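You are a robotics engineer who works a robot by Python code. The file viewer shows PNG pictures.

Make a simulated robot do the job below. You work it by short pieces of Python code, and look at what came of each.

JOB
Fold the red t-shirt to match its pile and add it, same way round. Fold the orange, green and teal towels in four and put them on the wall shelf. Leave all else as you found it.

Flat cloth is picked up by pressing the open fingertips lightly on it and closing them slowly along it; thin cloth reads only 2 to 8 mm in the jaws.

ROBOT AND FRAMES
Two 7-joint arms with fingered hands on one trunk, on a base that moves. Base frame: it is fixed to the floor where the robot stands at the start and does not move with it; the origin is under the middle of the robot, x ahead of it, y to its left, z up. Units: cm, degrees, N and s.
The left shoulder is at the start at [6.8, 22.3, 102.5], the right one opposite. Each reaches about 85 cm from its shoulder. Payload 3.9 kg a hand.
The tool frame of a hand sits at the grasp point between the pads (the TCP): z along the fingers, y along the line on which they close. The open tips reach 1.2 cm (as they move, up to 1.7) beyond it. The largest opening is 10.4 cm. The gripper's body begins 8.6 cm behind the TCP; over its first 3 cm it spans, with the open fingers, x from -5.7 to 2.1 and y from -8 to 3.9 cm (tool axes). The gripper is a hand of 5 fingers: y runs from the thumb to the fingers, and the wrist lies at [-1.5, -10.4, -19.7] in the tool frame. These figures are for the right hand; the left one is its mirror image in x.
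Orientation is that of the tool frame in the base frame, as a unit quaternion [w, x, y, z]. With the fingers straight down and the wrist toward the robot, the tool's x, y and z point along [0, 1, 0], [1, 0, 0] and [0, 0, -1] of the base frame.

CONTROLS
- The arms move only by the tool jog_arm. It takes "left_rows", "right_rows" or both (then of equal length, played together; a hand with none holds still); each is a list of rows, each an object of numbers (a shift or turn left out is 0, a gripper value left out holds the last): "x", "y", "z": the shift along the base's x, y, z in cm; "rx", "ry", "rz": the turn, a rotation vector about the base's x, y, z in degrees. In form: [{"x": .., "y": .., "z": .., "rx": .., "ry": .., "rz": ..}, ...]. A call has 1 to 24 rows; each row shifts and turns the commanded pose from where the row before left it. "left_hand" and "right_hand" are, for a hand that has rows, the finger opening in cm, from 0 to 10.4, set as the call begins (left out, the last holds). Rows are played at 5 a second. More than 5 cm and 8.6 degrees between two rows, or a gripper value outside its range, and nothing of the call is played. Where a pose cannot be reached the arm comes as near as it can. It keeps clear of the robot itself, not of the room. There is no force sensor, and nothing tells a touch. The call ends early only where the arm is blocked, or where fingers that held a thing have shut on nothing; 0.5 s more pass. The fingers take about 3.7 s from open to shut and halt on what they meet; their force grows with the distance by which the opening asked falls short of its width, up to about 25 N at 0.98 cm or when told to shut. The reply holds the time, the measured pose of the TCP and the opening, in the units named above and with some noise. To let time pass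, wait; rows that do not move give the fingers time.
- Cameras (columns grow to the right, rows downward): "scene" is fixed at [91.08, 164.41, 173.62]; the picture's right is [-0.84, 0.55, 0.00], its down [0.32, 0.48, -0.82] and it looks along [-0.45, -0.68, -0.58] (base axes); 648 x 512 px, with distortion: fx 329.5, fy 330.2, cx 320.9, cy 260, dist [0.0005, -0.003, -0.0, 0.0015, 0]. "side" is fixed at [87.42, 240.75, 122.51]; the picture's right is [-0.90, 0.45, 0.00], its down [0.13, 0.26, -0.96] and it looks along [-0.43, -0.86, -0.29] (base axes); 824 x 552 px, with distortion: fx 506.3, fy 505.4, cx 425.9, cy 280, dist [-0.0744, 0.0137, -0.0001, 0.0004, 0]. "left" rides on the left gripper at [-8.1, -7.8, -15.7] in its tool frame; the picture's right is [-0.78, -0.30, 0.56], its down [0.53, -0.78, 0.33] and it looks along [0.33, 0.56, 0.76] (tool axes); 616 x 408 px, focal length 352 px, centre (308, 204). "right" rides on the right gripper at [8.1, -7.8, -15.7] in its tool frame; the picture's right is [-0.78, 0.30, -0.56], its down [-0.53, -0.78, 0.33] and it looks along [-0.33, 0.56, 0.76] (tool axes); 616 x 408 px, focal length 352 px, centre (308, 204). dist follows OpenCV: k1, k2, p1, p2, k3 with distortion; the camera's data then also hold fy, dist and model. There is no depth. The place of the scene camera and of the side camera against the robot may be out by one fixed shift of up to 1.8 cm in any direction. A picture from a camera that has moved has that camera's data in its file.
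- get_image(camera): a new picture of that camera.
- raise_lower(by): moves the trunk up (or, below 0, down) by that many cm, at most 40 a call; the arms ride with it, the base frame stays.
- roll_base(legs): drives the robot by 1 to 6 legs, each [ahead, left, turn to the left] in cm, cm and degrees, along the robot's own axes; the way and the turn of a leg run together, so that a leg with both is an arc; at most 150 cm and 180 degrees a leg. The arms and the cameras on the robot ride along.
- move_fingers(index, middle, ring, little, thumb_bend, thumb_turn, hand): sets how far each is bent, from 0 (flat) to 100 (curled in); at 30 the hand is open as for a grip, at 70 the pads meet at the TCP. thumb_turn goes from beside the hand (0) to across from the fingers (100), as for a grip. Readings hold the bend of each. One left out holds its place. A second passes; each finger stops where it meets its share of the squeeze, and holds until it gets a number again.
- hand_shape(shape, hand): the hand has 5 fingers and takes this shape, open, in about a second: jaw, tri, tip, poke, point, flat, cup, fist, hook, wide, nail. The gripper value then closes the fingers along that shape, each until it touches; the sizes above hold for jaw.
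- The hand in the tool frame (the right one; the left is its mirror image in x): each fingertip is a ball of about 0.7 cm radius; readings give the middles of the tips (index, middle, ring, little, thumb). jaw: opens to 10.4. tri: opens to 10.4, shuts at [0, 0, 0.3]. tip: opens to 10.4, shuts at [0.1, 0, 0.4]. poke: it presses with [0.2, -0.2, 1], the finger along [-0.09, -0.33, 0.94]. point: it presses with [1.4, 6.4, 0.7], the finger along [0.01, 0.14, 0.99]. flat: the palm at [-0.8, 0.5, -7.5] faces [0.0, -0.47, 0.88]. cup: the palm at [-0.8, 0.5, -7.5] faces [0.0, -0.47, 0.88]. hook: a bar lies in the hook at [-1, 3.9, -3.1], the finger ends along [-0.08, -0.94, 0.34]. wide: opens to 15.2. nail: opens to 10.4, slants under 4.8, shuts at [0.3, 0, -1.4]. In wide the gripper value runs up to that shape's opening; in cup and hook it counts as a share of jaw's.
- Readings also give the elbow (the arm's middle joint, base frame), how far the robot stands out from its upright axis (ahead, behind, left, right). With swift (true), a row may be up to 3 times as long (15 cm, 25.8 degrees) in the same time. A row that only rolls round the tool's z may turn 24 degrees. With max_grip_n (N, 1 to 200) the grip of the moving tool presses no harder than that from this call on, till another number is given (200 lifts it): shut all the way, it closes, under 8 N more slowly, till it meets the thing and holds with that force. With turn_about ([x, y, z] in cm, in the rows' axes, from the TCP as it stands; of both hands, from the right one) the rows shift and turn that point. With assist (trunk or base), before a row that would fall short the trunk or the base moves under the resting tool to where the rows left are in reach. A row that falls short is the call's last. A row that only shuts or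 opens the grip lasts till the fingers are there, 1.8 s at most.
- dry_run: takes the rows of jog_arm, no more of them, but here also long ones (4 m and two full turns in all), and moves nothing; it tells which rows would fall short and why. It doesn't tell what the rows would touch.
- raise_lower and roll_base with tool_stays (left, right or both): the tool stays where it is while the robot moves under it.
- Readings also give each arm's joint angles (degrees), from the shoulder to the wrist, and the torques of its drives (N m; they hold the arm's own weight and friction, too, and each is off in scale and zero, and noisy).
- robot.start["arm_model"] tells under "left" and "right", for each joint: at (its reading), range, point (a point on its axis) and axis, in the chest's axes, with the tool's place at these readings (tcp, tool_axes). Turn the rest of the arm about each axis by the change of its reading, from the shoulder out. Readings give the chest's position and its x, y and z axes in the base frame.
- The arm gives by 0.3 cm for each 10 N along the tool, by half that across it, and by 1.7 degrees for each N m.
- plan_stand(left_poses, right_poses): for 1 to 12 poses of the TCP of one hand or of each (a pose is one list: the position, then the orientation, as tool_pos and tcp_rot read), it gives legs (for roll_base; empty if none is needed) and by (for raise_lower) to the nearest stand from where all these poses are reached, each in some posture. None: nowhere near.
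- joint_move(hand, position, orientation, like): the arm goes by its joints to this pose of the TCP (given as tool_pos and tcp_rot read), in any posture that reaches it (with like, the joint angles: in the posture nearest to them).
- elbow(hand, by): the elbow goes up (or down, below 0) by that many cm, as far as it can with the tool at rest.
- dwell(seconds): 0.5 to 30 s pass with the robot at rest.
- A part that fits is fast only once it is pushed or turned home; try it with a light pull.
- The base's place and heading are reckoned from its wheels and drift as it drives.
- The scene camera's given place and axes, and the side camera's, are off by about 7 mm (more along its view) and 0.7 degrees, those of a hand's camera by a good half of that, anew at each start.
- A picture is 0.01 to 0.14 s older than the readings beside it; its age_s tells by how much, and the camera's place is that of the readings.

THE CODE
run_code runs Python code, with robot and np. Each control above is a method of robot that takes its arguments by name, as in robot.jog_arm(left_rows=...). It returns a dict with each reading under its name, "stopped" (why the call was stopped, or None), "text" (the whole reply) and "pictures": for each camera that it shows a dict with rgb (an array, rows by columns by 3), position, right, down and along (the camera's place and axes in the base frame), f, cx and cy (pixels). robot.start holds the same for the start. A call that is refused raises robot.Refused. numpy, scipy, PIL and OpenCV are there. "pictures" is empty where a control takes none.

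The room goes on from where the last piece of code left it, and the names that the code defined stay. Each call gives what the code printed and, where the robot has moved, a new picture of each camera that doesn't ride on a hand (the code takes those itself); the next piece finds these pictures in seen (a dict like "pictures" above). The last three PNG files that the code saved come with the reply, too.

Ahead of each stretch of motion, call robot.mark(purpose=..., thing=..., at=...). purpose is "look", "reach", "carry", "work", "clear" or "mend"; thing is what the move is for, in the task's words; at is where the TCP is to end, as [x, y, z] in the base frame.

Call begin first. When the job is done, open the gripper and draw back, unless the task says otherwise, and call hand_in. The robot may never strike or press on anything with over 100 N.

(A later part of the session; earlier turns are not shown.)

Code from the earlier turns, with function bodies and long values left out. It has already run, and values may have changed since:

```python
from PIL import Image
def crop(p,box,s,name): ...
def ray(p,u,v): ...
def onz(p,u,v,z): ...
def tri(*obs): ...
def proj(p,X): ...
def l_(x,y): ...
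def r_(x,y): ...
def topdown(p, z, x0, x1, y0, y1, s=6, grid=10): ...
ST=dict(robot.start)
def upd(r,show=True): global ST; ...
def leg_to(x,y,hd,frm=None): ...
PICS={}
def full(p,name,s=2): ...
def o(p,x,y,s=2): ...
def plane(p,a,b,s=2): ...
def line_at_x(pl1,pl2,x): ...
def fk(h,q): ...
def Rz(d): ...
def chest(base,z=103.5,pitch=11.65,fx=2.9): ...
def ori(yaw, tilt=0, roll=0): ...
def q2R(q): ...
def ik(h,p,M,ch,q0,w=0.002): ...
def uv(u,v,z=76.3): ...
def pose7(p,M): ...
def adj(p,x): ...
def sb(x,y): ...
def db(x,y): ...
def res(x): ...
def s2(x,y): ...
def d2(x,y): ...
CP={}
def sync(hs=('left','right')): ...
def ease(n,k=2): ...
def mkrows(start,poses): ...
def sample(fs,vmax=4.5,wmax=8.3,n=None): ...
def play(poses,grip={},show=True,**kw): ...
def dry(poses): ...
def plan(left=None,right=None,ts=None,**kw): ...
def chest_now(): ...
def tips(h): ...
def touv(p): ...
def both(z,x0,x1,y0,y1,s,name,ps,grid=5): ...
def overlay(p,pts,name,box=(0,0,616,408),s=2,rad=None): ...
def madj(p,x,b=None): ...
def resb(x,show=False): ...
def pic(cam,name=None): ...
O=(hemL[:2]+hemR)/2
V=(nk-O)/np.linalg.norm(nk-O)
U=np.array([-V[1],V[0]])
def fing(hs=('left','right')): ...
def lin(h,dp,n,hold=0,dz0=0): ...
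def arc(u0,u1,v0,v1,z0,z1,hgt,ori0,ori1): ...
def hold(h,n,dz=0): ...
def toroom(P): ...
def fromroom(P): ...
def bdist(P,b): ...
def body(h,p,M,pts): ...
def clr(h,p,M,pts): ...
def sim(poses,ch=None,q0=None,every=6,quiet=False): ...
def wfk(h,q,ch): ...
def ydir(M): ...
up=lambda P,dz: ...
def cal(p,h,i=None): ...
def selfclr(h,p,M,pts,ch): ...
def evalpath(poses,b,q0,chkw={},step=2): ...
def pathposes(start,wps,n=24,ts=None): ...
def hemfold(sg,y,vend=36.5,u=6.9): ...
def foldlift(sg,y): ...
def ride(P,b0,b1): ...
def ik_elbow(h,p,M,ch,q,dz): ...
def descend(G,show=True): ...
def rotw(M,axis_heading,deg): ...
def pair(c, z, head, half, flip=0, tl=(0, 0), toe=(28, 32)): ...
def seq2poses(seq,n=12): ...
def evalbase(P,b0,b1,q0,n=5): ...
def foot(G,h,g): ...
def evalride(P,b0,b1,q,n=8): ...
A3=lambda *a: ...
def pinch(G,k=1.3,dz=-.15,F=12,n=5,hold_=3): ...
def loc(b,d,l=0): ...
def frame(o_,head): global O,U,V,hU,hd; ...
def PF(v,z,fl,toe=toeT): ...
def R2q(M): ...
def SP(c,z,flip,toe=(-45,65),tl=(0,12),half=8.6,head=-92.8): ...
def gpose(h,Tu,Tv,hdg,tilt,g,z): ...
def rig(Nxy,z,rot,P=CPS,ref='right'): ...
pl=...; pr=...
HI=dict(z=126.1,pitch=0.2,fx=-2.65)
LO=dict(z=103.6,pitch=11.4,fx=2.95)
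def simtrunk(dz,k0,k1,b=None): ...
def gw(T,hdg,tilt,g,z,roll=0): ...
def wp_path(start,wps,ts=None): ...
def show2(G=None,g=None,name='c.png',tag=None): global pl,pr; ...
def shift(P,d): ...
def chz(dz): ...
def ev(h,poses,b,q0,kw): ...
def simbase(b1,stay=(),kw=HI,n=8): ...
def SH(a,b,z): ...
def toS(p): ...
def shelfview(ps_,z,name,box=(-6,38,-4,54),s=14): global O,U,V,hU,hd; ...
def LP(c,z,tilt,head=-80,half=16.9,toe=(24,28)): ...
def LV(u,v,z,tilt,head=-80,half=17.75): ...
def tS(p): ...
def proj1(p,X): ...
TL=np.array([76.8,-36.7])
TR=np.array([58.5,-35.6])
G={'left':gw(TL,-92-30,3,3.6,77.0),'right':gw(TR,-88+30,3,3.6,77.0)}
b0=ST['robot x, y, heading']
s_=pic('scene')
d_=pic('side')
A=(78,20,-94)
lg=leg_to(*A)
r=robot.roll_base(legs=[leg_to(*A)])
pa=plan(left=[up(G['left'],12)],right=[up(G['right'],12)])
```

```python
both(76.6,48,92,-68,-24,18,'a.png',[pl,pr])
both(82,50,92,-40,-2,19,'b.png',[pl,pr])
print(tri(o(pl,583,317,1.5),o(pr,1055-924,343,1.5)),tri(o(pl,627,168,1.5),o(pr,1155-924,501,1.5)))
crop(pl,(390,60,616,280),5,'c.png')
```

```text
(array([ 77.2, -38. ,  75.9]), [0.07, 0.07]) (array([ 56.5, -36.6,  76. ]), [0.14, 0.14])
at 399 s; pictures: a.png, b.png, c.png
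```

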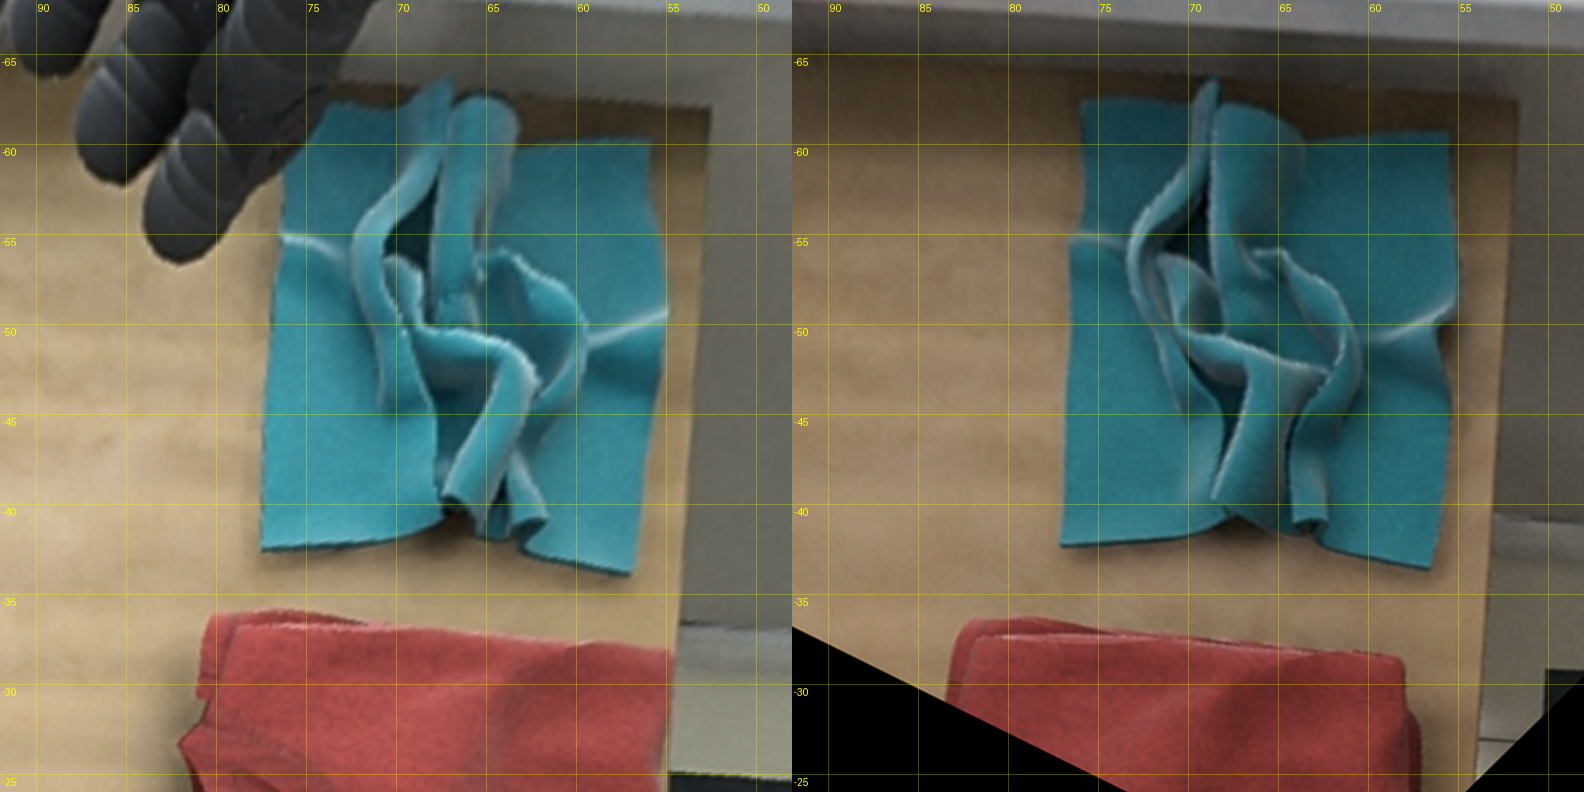

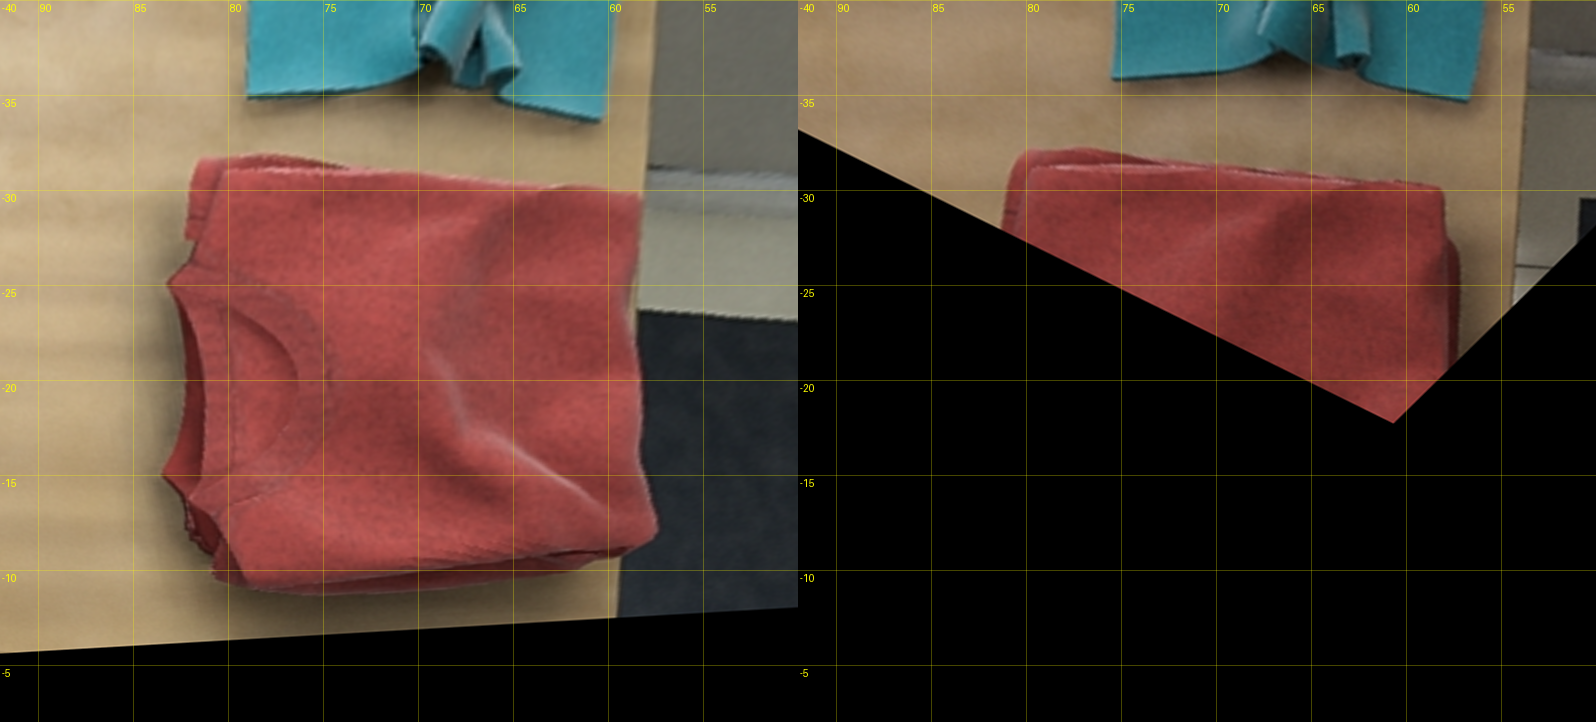

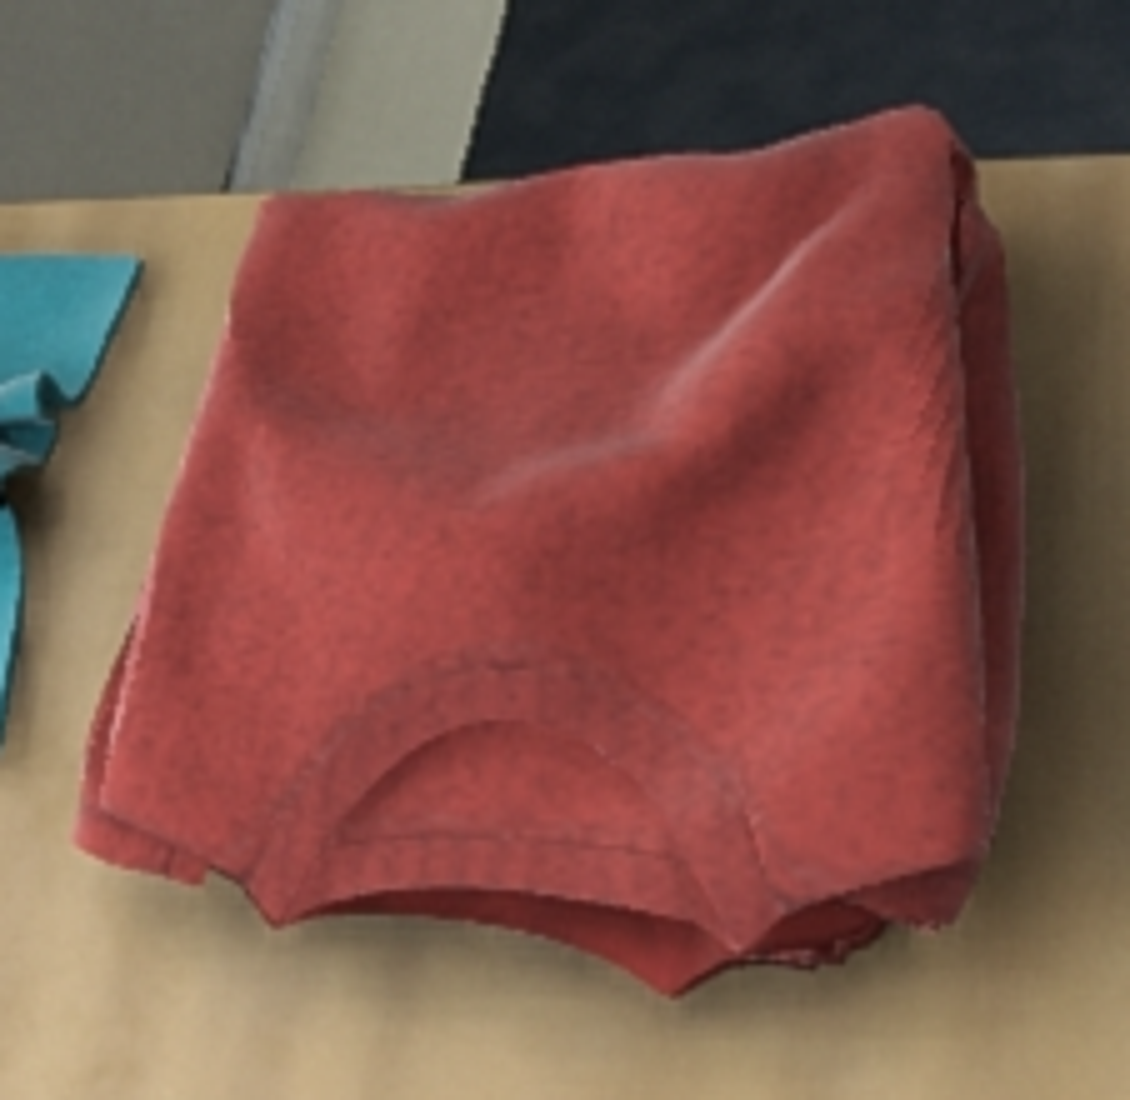

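```python
TL=np.array([76.3,-37.55]);TR=np.array([57.65,-36.3])
G={'left':gw(TL,-119,3,3.6,77.0),'right':gw(TR,-69,3,3.6,77.0)}
pa=plan(left=[up(G['left'],16),up(G['left'],6)],right=[up(G['right'],16),up(G['right'],6)]);print(len(pa['left']));sim(pa,quiet=True)
full_={h:pa[h]+[up(G[h],3),G[h]] for h in G}
d=dry(full_);print(d['text'][:200])
print(np.linalg.norm((G['left'][0]+G['left'][1]@[-8.1,-7.8,-15.7])-(G['right'][0]+G['right'][1]@[8.1,-7.8,-15.7])))
if 'every row' in d['text']:
    play(pa,grip={'left':3.6,'right':3.6});show2(G,{'left':3.6,'right':3.6},tag='t2');both(76.6,50,84,-48,-28,24,'a.png',[pl,pr])
```

```text
16
left maxerr 0.0 clear {'pile': (6.1, 15)}
right maxerr 0.0 clear {'pile': (6.1, 15)}
18 rows: every row is in reach
left fingertips at the last pose, as now bent (base frame): [[73.3, -41.8, 76.7], [74.8, -42.7, 76.7], [76.2, -43.6, 77.1], [77.4, -44.4, 78.3], [76.5, -37.3, 76.5]]
right fingertips at the last pose, as now bent (base frame): [[60.3, -41.3, 76.7], [58.7, -41.9, 76.7], [57.1, -42.5, 77.1], [55.8, -43.2, 78.3], [57.5, -35.8, 76.5]]
every row is in reach
left fingertips at the last pose, as now bent (base frame): [[73.3, -41.8, 76.7], [74.8, -42.7, 76.7], [76.2, -43.6, 77.1], [77.4, -44.4, 78.3], [76.5, -37.3, 76.5]]
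right finger
9.174965528744005
t 403.8 stopped None base [78.77, 19.82, -94.0] trunk [-37.5, 1.6]
  left [75.12, -39.76, 82.98] [0.022, 0.967, -0.252, -0.008] gap 3.6 elbow [103.0, -8.8, 106.4] q [51.2, 10.2, -63.3, 60.3, 33.3, -47.3, 24.2]
  right [58.6, -38.73, 83.04] [0.027, 0.983, 0.183, 0.004] gap 3.68 elbow [41.0, -0.9, 106.6] q [47.0, 27.7, -56.7, 68.2, 46.3, -44.5, 8.5]
at 404 s; pictures: scene, side, c.png, a.png
```

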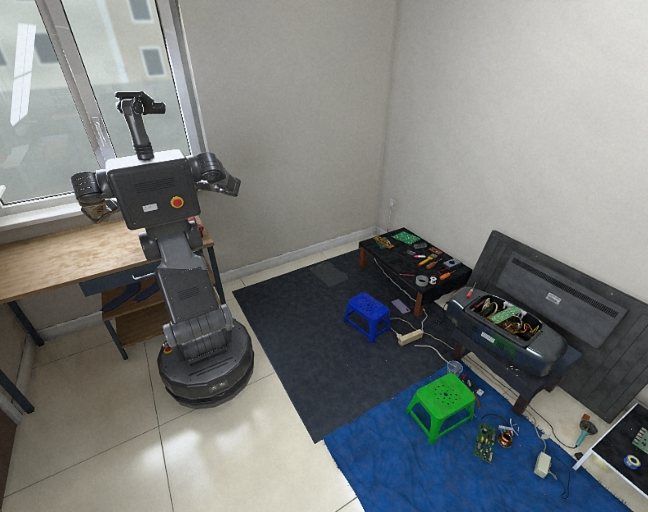

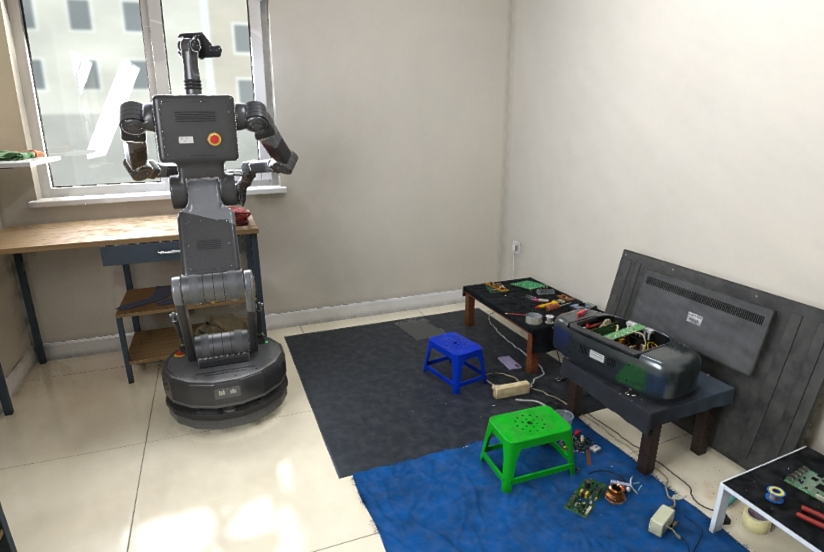

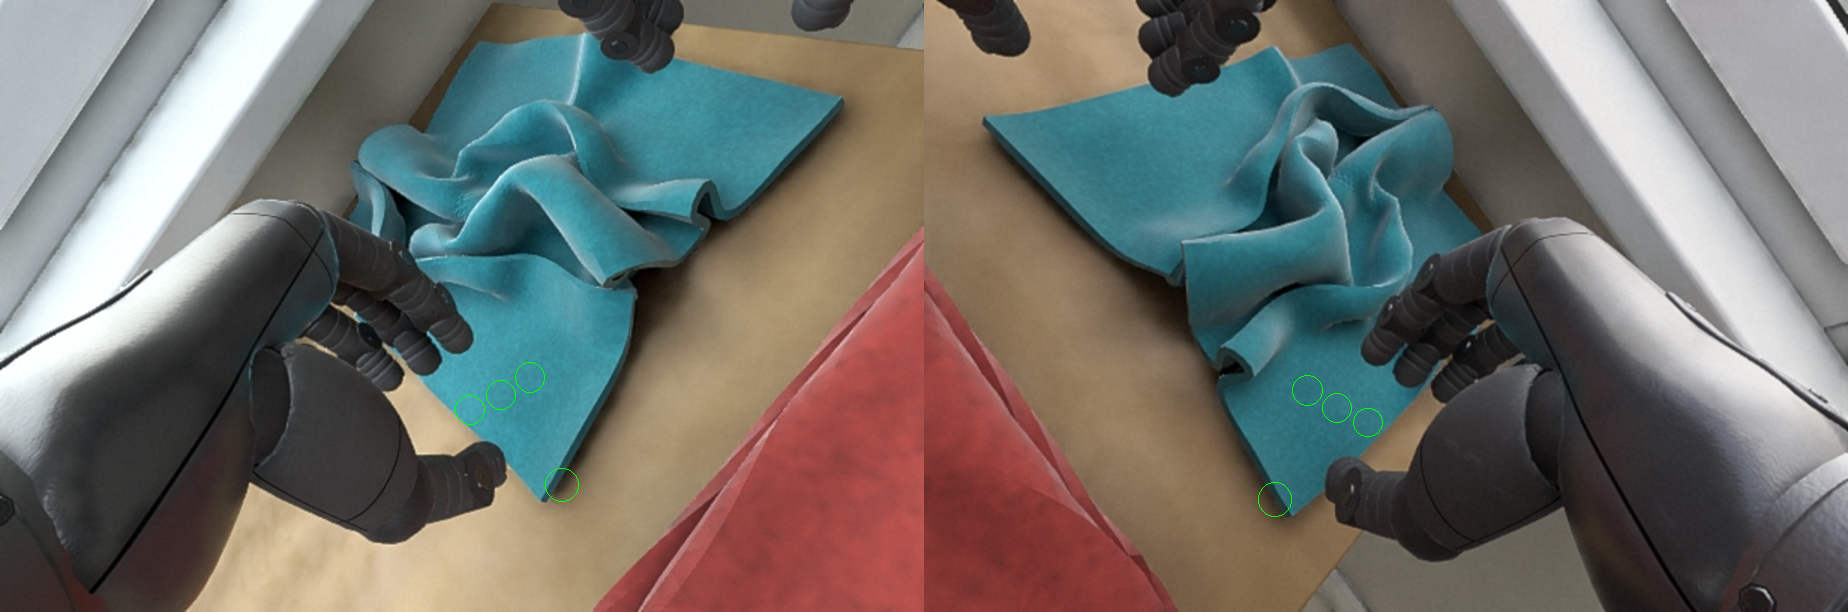

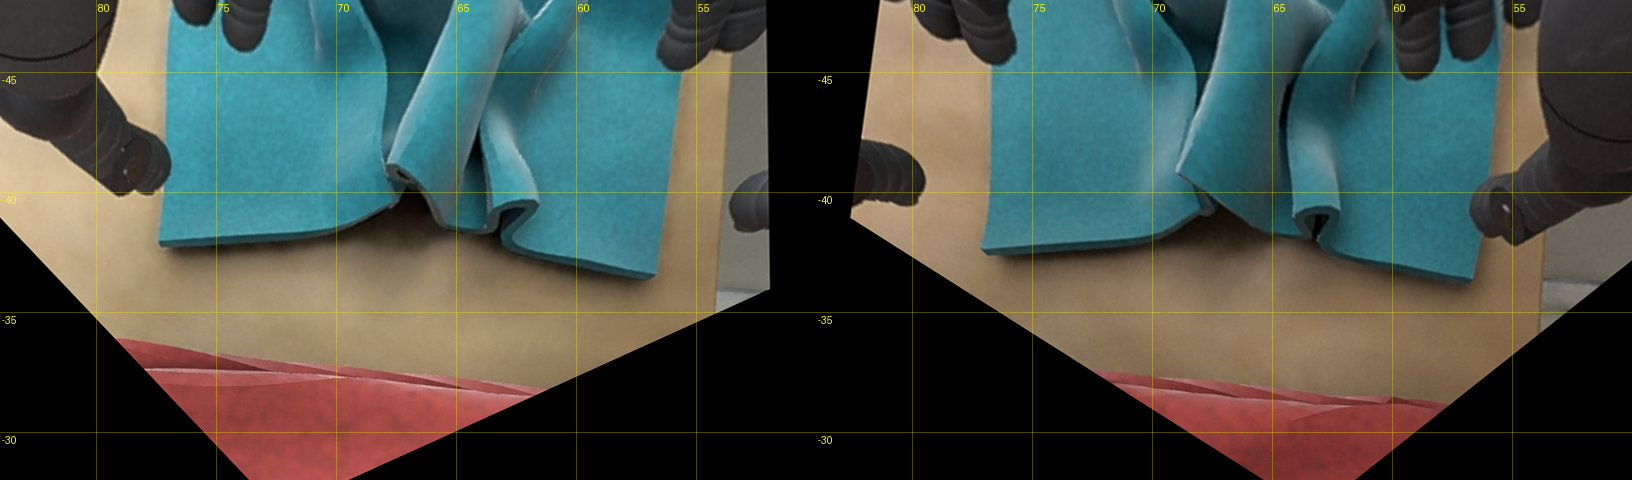

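```python
G['left']=(G['left'][0]+A3(-.05,-.05,0),G['left'][1])
descend(G,show=False)
pinch(G,k=1.3,dz=-.15,F=14,n=6)
robot.mark(purpose='work',thing='teal towel',at=[float(v) for v in CP['left'][0]+A3(2,0,7)])
pa=plan(left=[(CP['left'][0]+A3(2.5,-.5,7.5),CP['left'][1])],right=[(CP['right'][0]+A3(0,-.5,7.5),CP['right'][1])],n=5)
play(pa);fing(('left','right'));show2(tag='t3')
```

```text
left cmd [ 74.41 -40.92  76.85] meas [74.34, -41.06, 77.39] gap 0.0 [[-0.58, -0.07, 0.33], [1.11, -0.01, 0.42], [2.83, -0.02, 0.03], [4.25, 0.12, -1.23], [-0.02, -1.71, 0.26]] [71.0, 72.0, 72.0, 72.0, 62.0, 100.0] [12.42, -2.83, 0.92, 1.18, 0.0, -0.36, 0.36]
right cmd [ 59.01 -39.85  76.85] meas [59.27, -39.92, 77.28] gap 0.0 [[0.45, 0.3, 0.44], [-1.11, 0.36, 0.37], [-2.8, 0.01, 0.12], [-4.35, 0.21, -1.21], [-0.05, -0.97, 0.34]] [70.0, 71.0, 72.0, 72.0, 70.0, 100.0] [12.26, 2.57, 3.25, 2.6, -0.22, 0.2, -0.06]
t 409.4 stopped None base [78.77, 19.82, -94.0] trunk [-37.5, 1.6]
  left [76.91, -41.46, 84.34] [0.023, 0.967, -0.252, -0.009] gap 0.0 elbow [103.8, -9.5, 107.5] q [53.4, 11.7, -63.1, 59.0, 37.6, -47.1, 20.8]
  right [59.08, -40.36, 84.38] [0.027, 0.983, 0.182, 0.003] gap 0.0 elbow [41.9, -2.3, 107.5] q [50.0, 25.9, -57.3, 65.1, 48.0, -45.2, 7.3]
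left cmd [ 76.91 -41.42  84.35] meas [76.91, -41.46, 84.34] gap 0.0 [[-0.54, -0.06, 0.39], [1.06, -0.01, 0.47], [2.83, -0.02, 0.03], [4.25, 0.12, -1.23], [0.01, -1.59, 0.29]] [71.0, 72.0, 72.0, 72.0, 64.0, 100.0] [17.47, -2.14, 3.74, 2.32, -0.12, 0.71, 0.32]
right cmd [ 59.01 -40.35  84.35] meas [59.08, -40.36, 84.38] gap 0.0 [[0.66, 0.38, 0.33], [-1.11, 0.36, 0.37], [-2.8, 0.01, 0.12], [-4.35, 0.21, -1.21], [0.07, -0.85, 0.35]] [70.0, 71.0, 72.0, 72.0, 70.0, 100.0] [16.05, 1.66, 6.12, 3.97, 0.1, 0.74, -0.08]
at 410 s; pictures: scene, side, c.png
```

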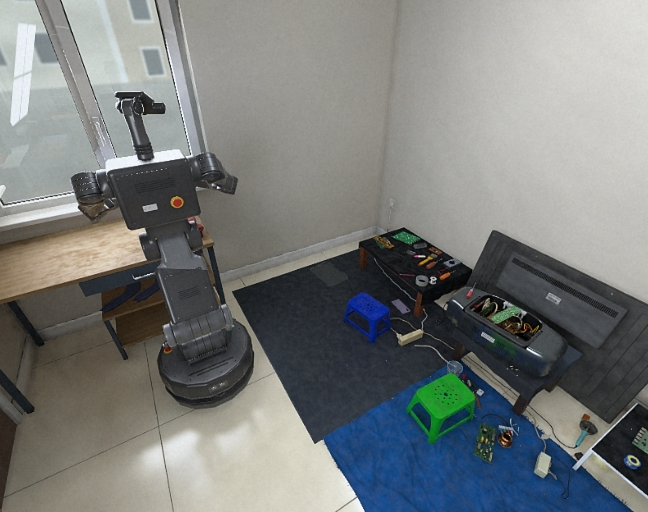

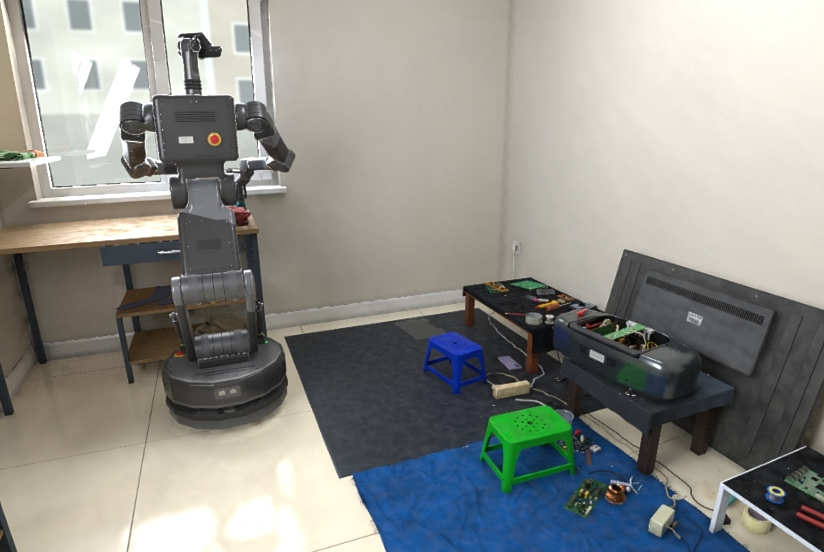

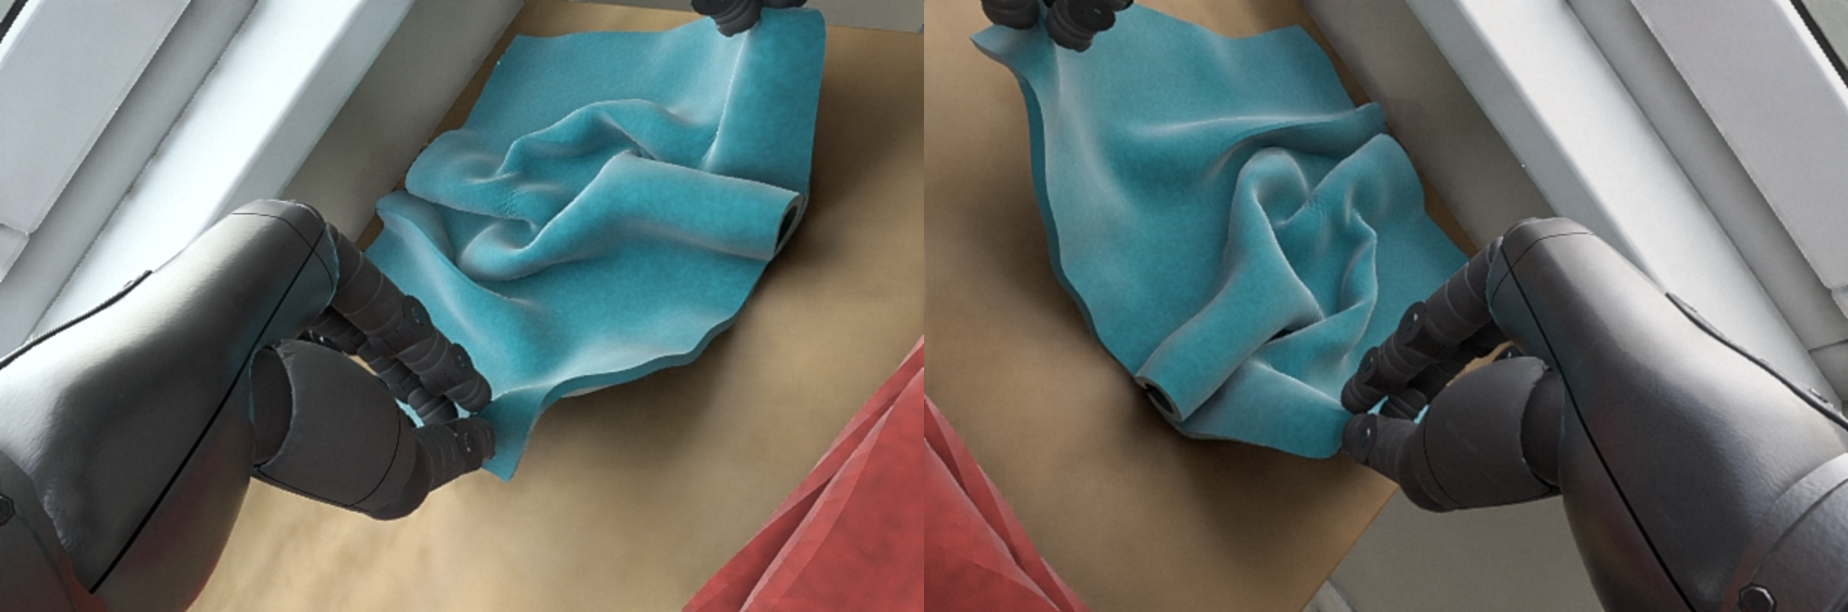

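```python
def toolof(p,h):
    Rc=np.array([p['right'],p['down'],p['along']]).T
    q=pl if h=='left' else pr;Rq=np.array([q['right'],q['down'],q['along']]).T
    M0=CP[h][1];M=Rc@Rq.T@M0;off=M0.T@(np.array(q['position'])-CP[h][0])
    return np.array(p['position'])-M@off,M
frame((109.5,-26),-80)
for i in range(1,22):
    out=[]
    for h in ('left','right'):
        P,M=toolof(PICS[f'g{i}{h[0]}'],h);z=M[:,2]
        out.append(f"{h[0]} {P.round(1)} uv {np.round([(P[:2]-O)@U,(P[:2]-O)@V],1)} leanV {np.degrees(np.arctan2(z[:2]@V,-z[2])):.0f} leanU {np.degrees(np.arctan2(z[:2]@U,-z[2])):.0f} hd {np.degrees(np.arctan2(M[1,1],M[0,1])):.0f}")
    print(i,*out,sep=' | ')
im=Image.new('RGB',(1848,1224))
for j,i in enumerate(range(5,14)):
    im.paste(Image.fromarray(PICS[f'g{i}l']['rgb']),(616*(j%3),408*(j//3)))
im.save('a.png')
```

```text
1 | l [165.2  10.  119. ] uv [ 61.2 -25.8] leanV 0 leanU 0 hd -74 | r [143.2 -39.   81.2] uv [31.  18.6] leanV 11 leanU 5 hd -56
2 | l [165.2  10.  119. ] uv [ 61.1 -25.8] leanV 0 leanU 0 hd -74 | r [143.2 -40.5  80.3] uv [30.6 20.2] leanV 8 leanU 5 hd -50
3 | l [134.8  -2.  119. ] uv [ 29.1 -19.2] leanV 0 leanU 0 hd -103 | r [ 90.9 -35.5  80.4] uv [-19.9   6.1] leanV 10 leanU 0 hd -79
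4 | l [124.2 -27.7  81.5] uv [14.1  4.2] leanV 3 leanU -1 hd -102 | r [ 90.9 -35.6  80.3] uv [-19.9   6.2] leanV 10 leanU 0 hd -79
5 | l [124.5 -28.3  86. ] uv [14.4  4.9] leanV 4 leanU 0 hd -103 | r [ 91.5 -34.8  86. ] uv [-19.3   5.5] leanV 4 leanU 0 hd -51
6 | l [126.8 -23.  105. ] uv [17.5  0.1] leanV 9 leanU 0 hd -104 | r [ 92.4 -29.1 104.9] uv [-17.4   0.1] leanV 8 leanU -0 hd -52
7 | l [127.3 -30.   82.4] uv [16.8  7.1] leanV 6 leanU 0 hd -104 | r [ 92.2 -36.2  82.5] uv [-18.8   7. ] leanV 6 leanU -0 hd -52
8 | l [129.6 -25.9  78.1] uv [19.8  3.4] leanV 4 leanU 0 hd -107 | r [ 94.8 -30.3  78.1] uv [-15.2   1.7] leanV 3 leanU 0 hd -55
9 | l [128.2 -20.1  93. ] uv [19.4 -2.6] leanV 4 leanU -1 hd -108 | r [ 91.  -33.2  91. ] uv [-19.5   3.8] leanV 2 leanU 3 hd -25
10 | l [130.1  -6.   96.9] uv [ 23.7 -16.2] leanV 0 leanU -0 hd -108 | r [ 94.7 -31.8  82.2] uv [-15.6   3.1] leanV 0 leanU 4 hd 6
11 | l [130.1  -5.9  96.9] uv [ 23.7 -16.2] leanV 0 leanU -0 hd -108 | r [ 99.1 -31.2  85.1] uv [-11.1   3.3] leanV 0 leanU 1 hd 6
12 | l [130.1  -5.9  96.9] uv [ 23.8 -16.2] leanV 0 leanU -0 hd -108 | r [125.4 -28.   81.9] uv [15.3  4.7] leanV -1 leanU -22 hd 6
13 | l [130.2  -5.9  96.8] uv [ 23.9 -16.2] leanV 0 leanU -0 hd -108 | r [124.1 -28.2  86. ] uv [14.   4.7] leanV 0 leanU 4 hd 6
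14 | l [130.1  -5.9  96.9] uv [ 23.8 -16.2] leanV 0 leanU -0 hd -108 | r [113.5 -29.9  81.9] uv [3.3 4.5] leanV 1 leanU 8 hd 6
15 | l [130.1  -5.9  96.9] uv [ 23.8 -16.2] leanV 0 leanU -0 hd -108 | r [117.8 -29.7  85. ] uv [7.6 5.1] leanV 1 leanU 10 hd 5
16 | l [130.1  -5.9  96.9] uv [ 23.8 -16.2] leanV 0 leanU -0 hd -108 | r [125.7 -31.2 110. ] uv [15.   7.9] leanV 13 leanU 28 hd -14
17 | l [130.2  -5.9 118.9] uv [ 23.9 -16.2] leanV 0 leanU 0 hd -108 | r [125.7 -31.2 131.8] uv [15.  8.] leanV 13 leanU 28 hd -14
18 | l [156.4   2.6 119. ] uv [ 51.2 -20. ] leanV 0 leanU 0 hd -83 | r [125.6 -31.  131.9] uv [15.   7.7] leanV 13 leanU 28 hd -14
19 | l [156.6   2.6 118.9] uv [ 51.3 -20. ] leanV 0 leanU 0 hd -83 | r [168.7 -38.8 130.4] uv [56.1 22.9] leanV 10 leanU 35 hd -4
20 | l [156.6   2.6 118.9] uv [ 51.3 -20. ] leanV 0 leanU 0 hd -83 | r [163.4 -38.8 126.5] uv [50.9 22. ] leanV 8 leanU 29 hd -4
21 | l [156.6   2.6 118.9] uv [ 51.3 -20. ] leanV 0 leanU 0 hd -83 | r [152.6 -38.6 114.4] uv [40.3 19.9] leanV 3 leanU 11 hd -4
at 410 s; pictures: a.png
```

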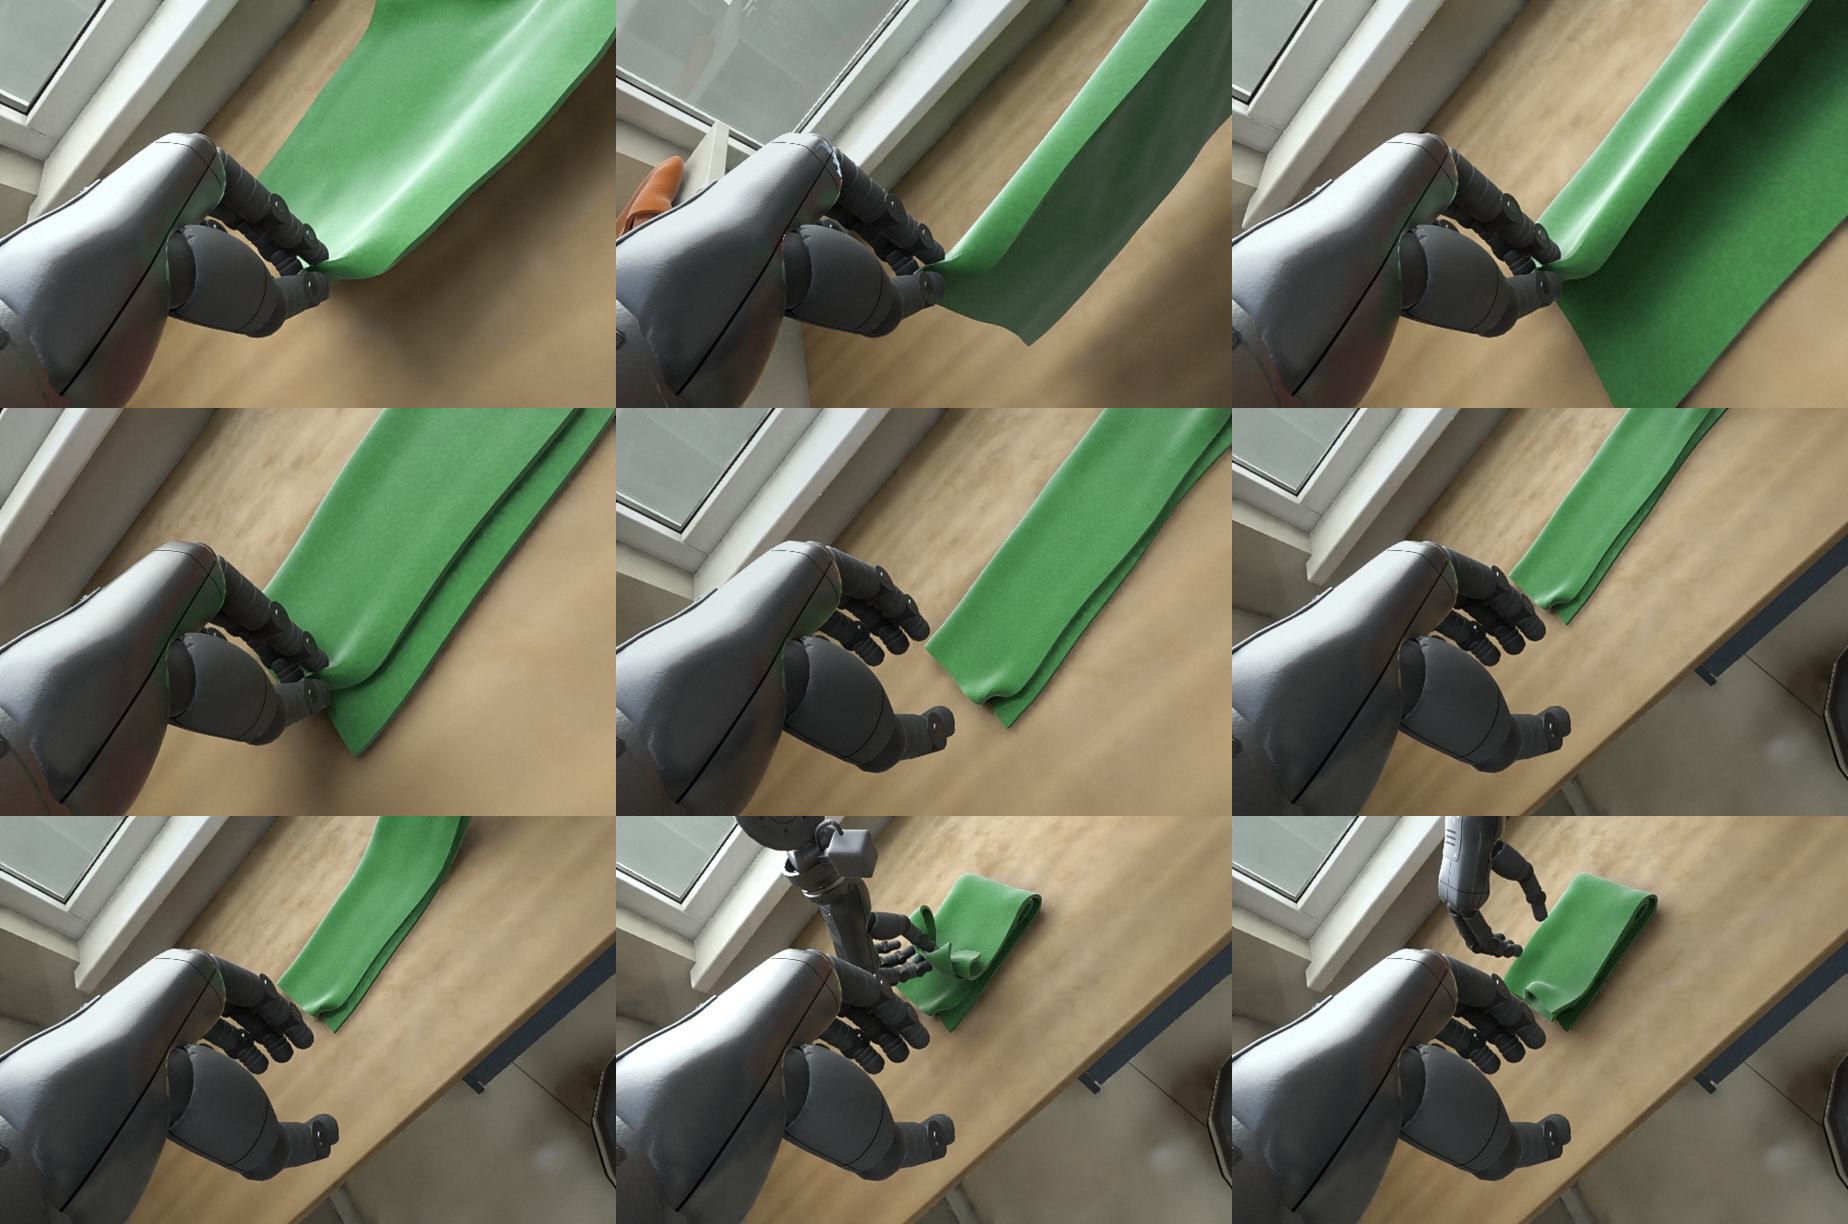

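```python
W1=LP((70.5,-41),97,6,-96,12,(24,28));W2=LP((75,-35),111,8,-104,15.3,(24,28))
pa=plan(left=[W1['left'],W2['left']],right=[W1['right'],W2['right']],vmax=2.6);print(len(pa['left']));sim(pa,quiet=True)
d=dry(pa);print(d['text'][:60])
robot.mark(purpose='carry',thing='teal towel',at=[float(v) for v in W2['left'][0]])
if 'every row' in d['text']:
    play(pa);show2(tag='t4')
```

```text
15
left maxerr 0.0 clear {}
right maxerr 0.0 clear {}
15 rows: every row is in reach
left fingertips at the last pose, as now bent (base frame): [[89.4, -38.5, 110.6], [90.7, -39.5, 110.6], [92.0, -40.4, 111.1], [93.1, -41.3, 112.4], [90.8, -37.5, 110.4]]
right fingertips at the last pose, as now bent (base frame): [[61.0, -31.6, 110.6], [59.3, -32.0, 110.7], [57.5, -32.0, 111.0], [56.2, -32.4, 112.5], [60.0, -30.5, 110.5]]
every row is in reach
left fingertips at the last pose, as n
t 413.2 stopped None base [78.77, 19.82, -94.0] trunk [-37.5, 1.6]
  left [89.93, -38.73, 110.97] [0.067, 0.943, -0.326, 0.004] gap 0.0 elbow [118.1, -9.2, 117.6] q [68.8, 38.5, -51.9, 93.1, 62.5, -71.3, 9.8]
  right [60.28, -31.35, 110.98] [0.064, 0.99, 0.124, -0.025] gap 0.0 elbow [35.3, -2.5, 115.9] q [64.6, 38.7, -50.2, 109.9, 46.9, -84.9, 35.2]
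at 414 s; pictures: scene, side, c.png
```

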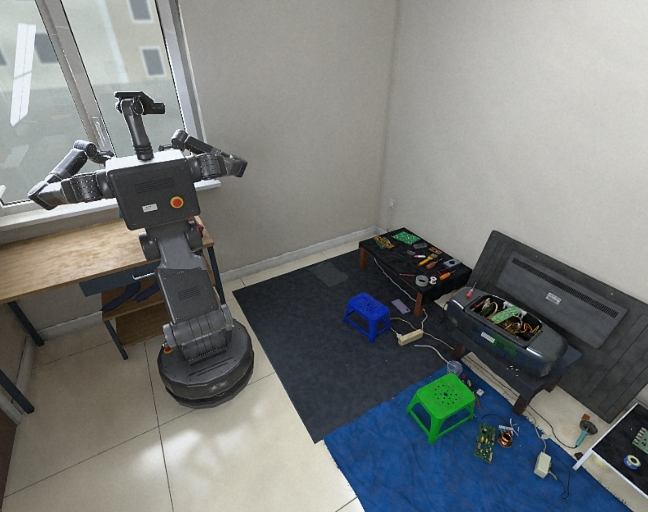

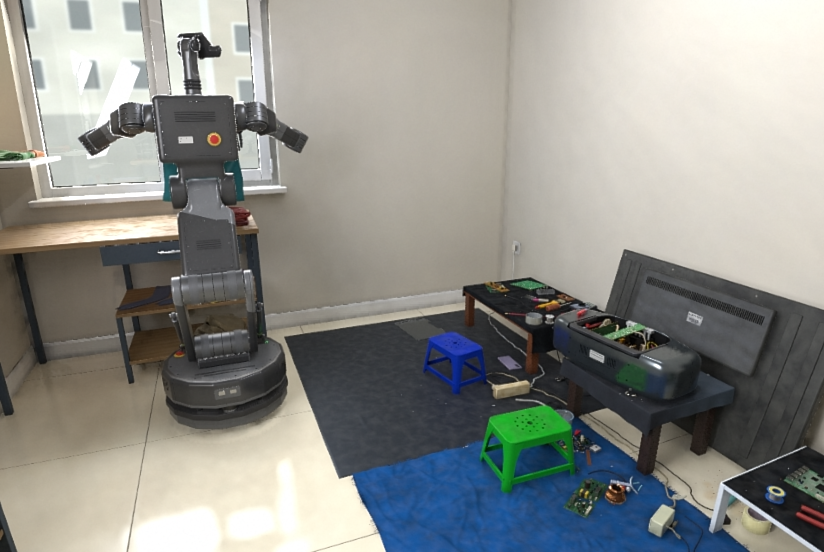

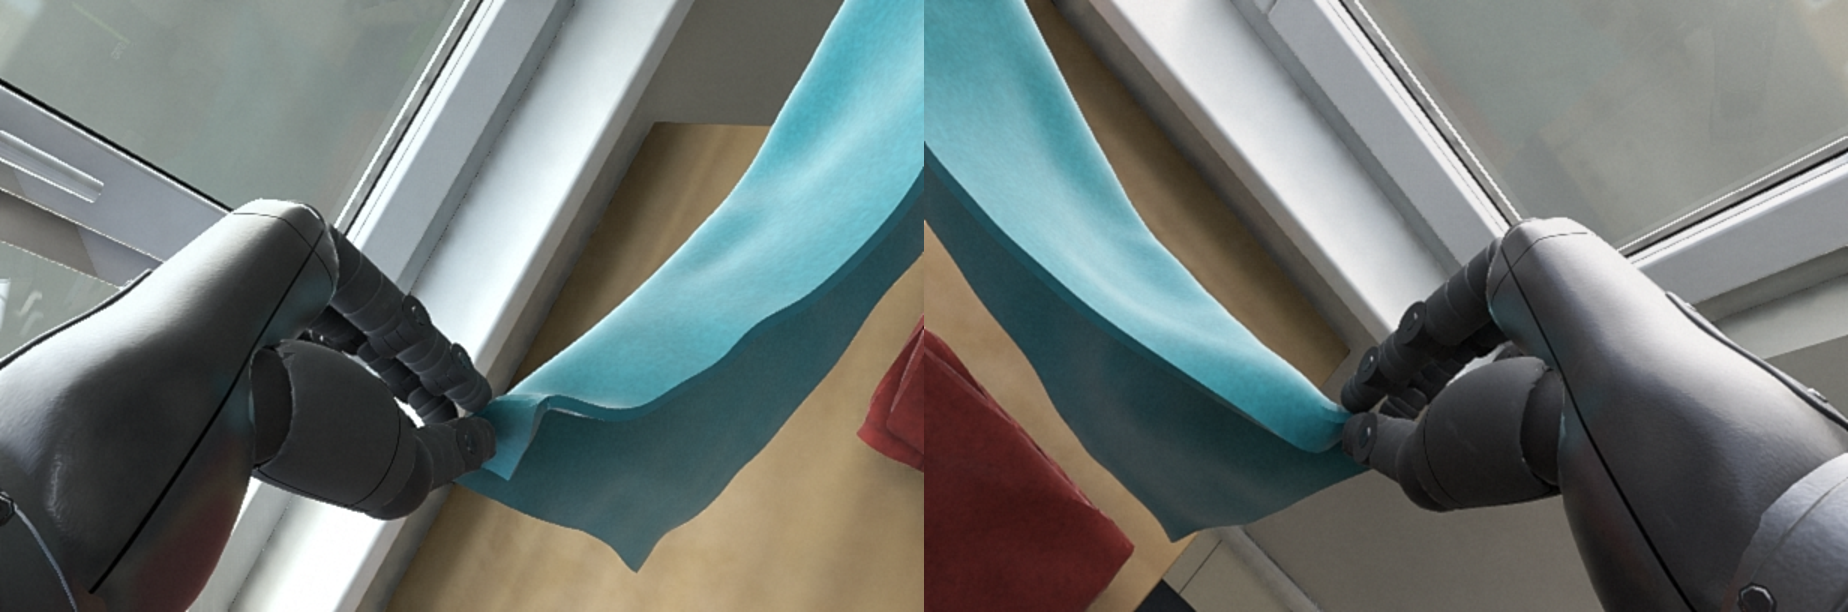

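```python
d_=pic('side');crop(d_,(150,145,260,225),10,'a.png')
print(tri(o(pl,637,572,1.5),(d_,164,200)),tri(o(pr,1172-924,541,1.5),(d_,243,200)))
frame((109.5,-26),-80)
b0=ST['robot x, y, heading']
for B in [(92,19.5,-70),(96,21,-62),(94,20,-66)]:
    print(B);qs=simbase(B)
    Ws=[LV(0,0,105,8),LV(0,-1.5,102.3,8),LV(0,1,99.2,9),LV(0,7.5,93.3,10),LV(0,14.3,87.5,10),LV(0,11.5,85,8),LV(0,7,82.5,6),LV(1,2.6,77.85,3.5)]
    for h in ('left','right'):
        P0=ride(CP[h],b0,B);f=wp_path(P0,[w[h] for w in Ws])
        print(' ',h,P0[0].round(0),ev(h,[f(t) for t in np.linspace(0,1,24)],B,qs[h],HI))
    W2_=[gw((92,-32),6,4,4.6,77.2),(A3(108,-30,90.5),ori(6,-8)),(A3(125,-28,80),ori(6,-22)),(A3(113,-30,77.2),ori(6,8))]
    f=wp_path(Ws[-1]['right'],W2_);print('  2nd',ev('right',[f(t) for t in np.linspace(0,1,30)],B,[40,40,-55,100,40,-60,10],LO))
```

```text
(array([ 95.6, -39.9,  86.5]), [0.34, 0.34]) (array([ 57.6, -31. ,  85.5]), [0.4, 0.4])
(92, 19.5, -70)
left err 0.0 q [ 69.  38. -52.  94.  62. -71.  11.] q4max 94 tcp [126. -29. 111.] elb [140.   9. 117.] {}
right err 0.0 q [ 64.  40. -50. 111.  47. -85.  35.] q4max 111 tcp [ 96. -35. 111.] elb [ 61. -19. 116.] {}
mid [ 85.4  19.  -82. ] leg [ 2.2 13.2 24. ]
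  left [126. -29. 111.] err 0.0 step 8 q4 57..110 q6 -71..-36 q0 [ 69.  38. -52.  94.  62. -71.  11.] qe [ 40.  36. -60.  73.  54. -36.  -4.] {'shelf': 4.1}
  right [ 96. -35. 111.] err 0.0 step 6 q4 82..128 q6 -85..-47 q0 [ 64.  40. -50. 111.  47. -85.  35.] qe [ 31.  38. -60.  92.  20. -48.  40.] {}
  2nd err 0.0 step 10 q4 42..128 q6 -95..-69 q0 [ 50.  44. -41. 128.  38. -86.  38.] qe [ 67.  20. -53.  90.  73. -69. -23.] {'pile': -4.0}
(96, 21, -62)
left err 0.0 q [ 69.  38. -52.  94.  62. -71.  11.] q4max 94 tcp [136. -23. 111.] elb [145.  17. 117.] {'shelf': 4.6}
right err 0.0 q [ 64.  40. -50. 111.  47. -85.  35.] q4max 111 tcp [107. -32. 111.] elb [ 71. -21. 116.] {}
mid [ 87.5  19.2 -78. ] leg [ 2.5 17.3 32. ]
  left [136. -23. 111.] err 0.0 step 10 q4 42..103 q6 -72..-37 q0 [ 69.  38. -52.  94.  62. -71.  11.] qe [ 45.  21. -64.  64.  52. -38.  -6.] {'shelf': 4.1}
  right [107. -32. 111.] err 0.0 step 7 q4 89..134 q6 -85..-43 q0 [ 64.  40. -50. 111.  47. -85.  35.] qe [ 22.  51. -53.  98.  20. -43.  45.] {}
  2nd err 0.0 step 9 q4 67..133 q6 -95..-55 q0 [ 40.  69. -33. 133.  46. -72.  44.] qe [ 62.  38. -48. 101.  78. -66. -22.] {'pile': -1.7}
(94, 20, -66)
left err 0.0 q [ 69.  38. -52.  94.  62. -71.  11.] q4max 94 tcp [131. -26. 111.] elb [143.  13. 117.] {'shelf': 7.9}
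right err 0.0 q [ 64.  40. -50. 111.  47. -85.  35.] q4max 111 tcp [102. -34. 111.] elb [ 66. -20. 116.] {}
mid [ 86.4  19.  -80. ] leg [ 2.5 15.2 28. ]
  left [131. -26. 111.] err 0.0 step 9 q4 51..108 q6 -71..-37 q0 [ 69.  38. -52.  94.  62. -71.  11.] qe [ 43.  29. -62.  70.  53. -37.  -4.] {'shelf': 4.1}
  right [102. -34. 111.] err 0.0 step 7 q4 87..131 q6 -85..-45 q0 [ 64.  40. -50. 111.  47. -85.  35.] qe [ 27.  44. -56.  96.  20. -46.  42.] {}
  2nd err 0.0 step 8 q4 57..131 q6 -96..-65 q0 [ 45.  55. -36. 131.  41. -81.  40.] qe [ 64.  29. -50.  96.  75. -68. -22.] {'pile': -2.5}
at 416 s; pictures: a.png
```

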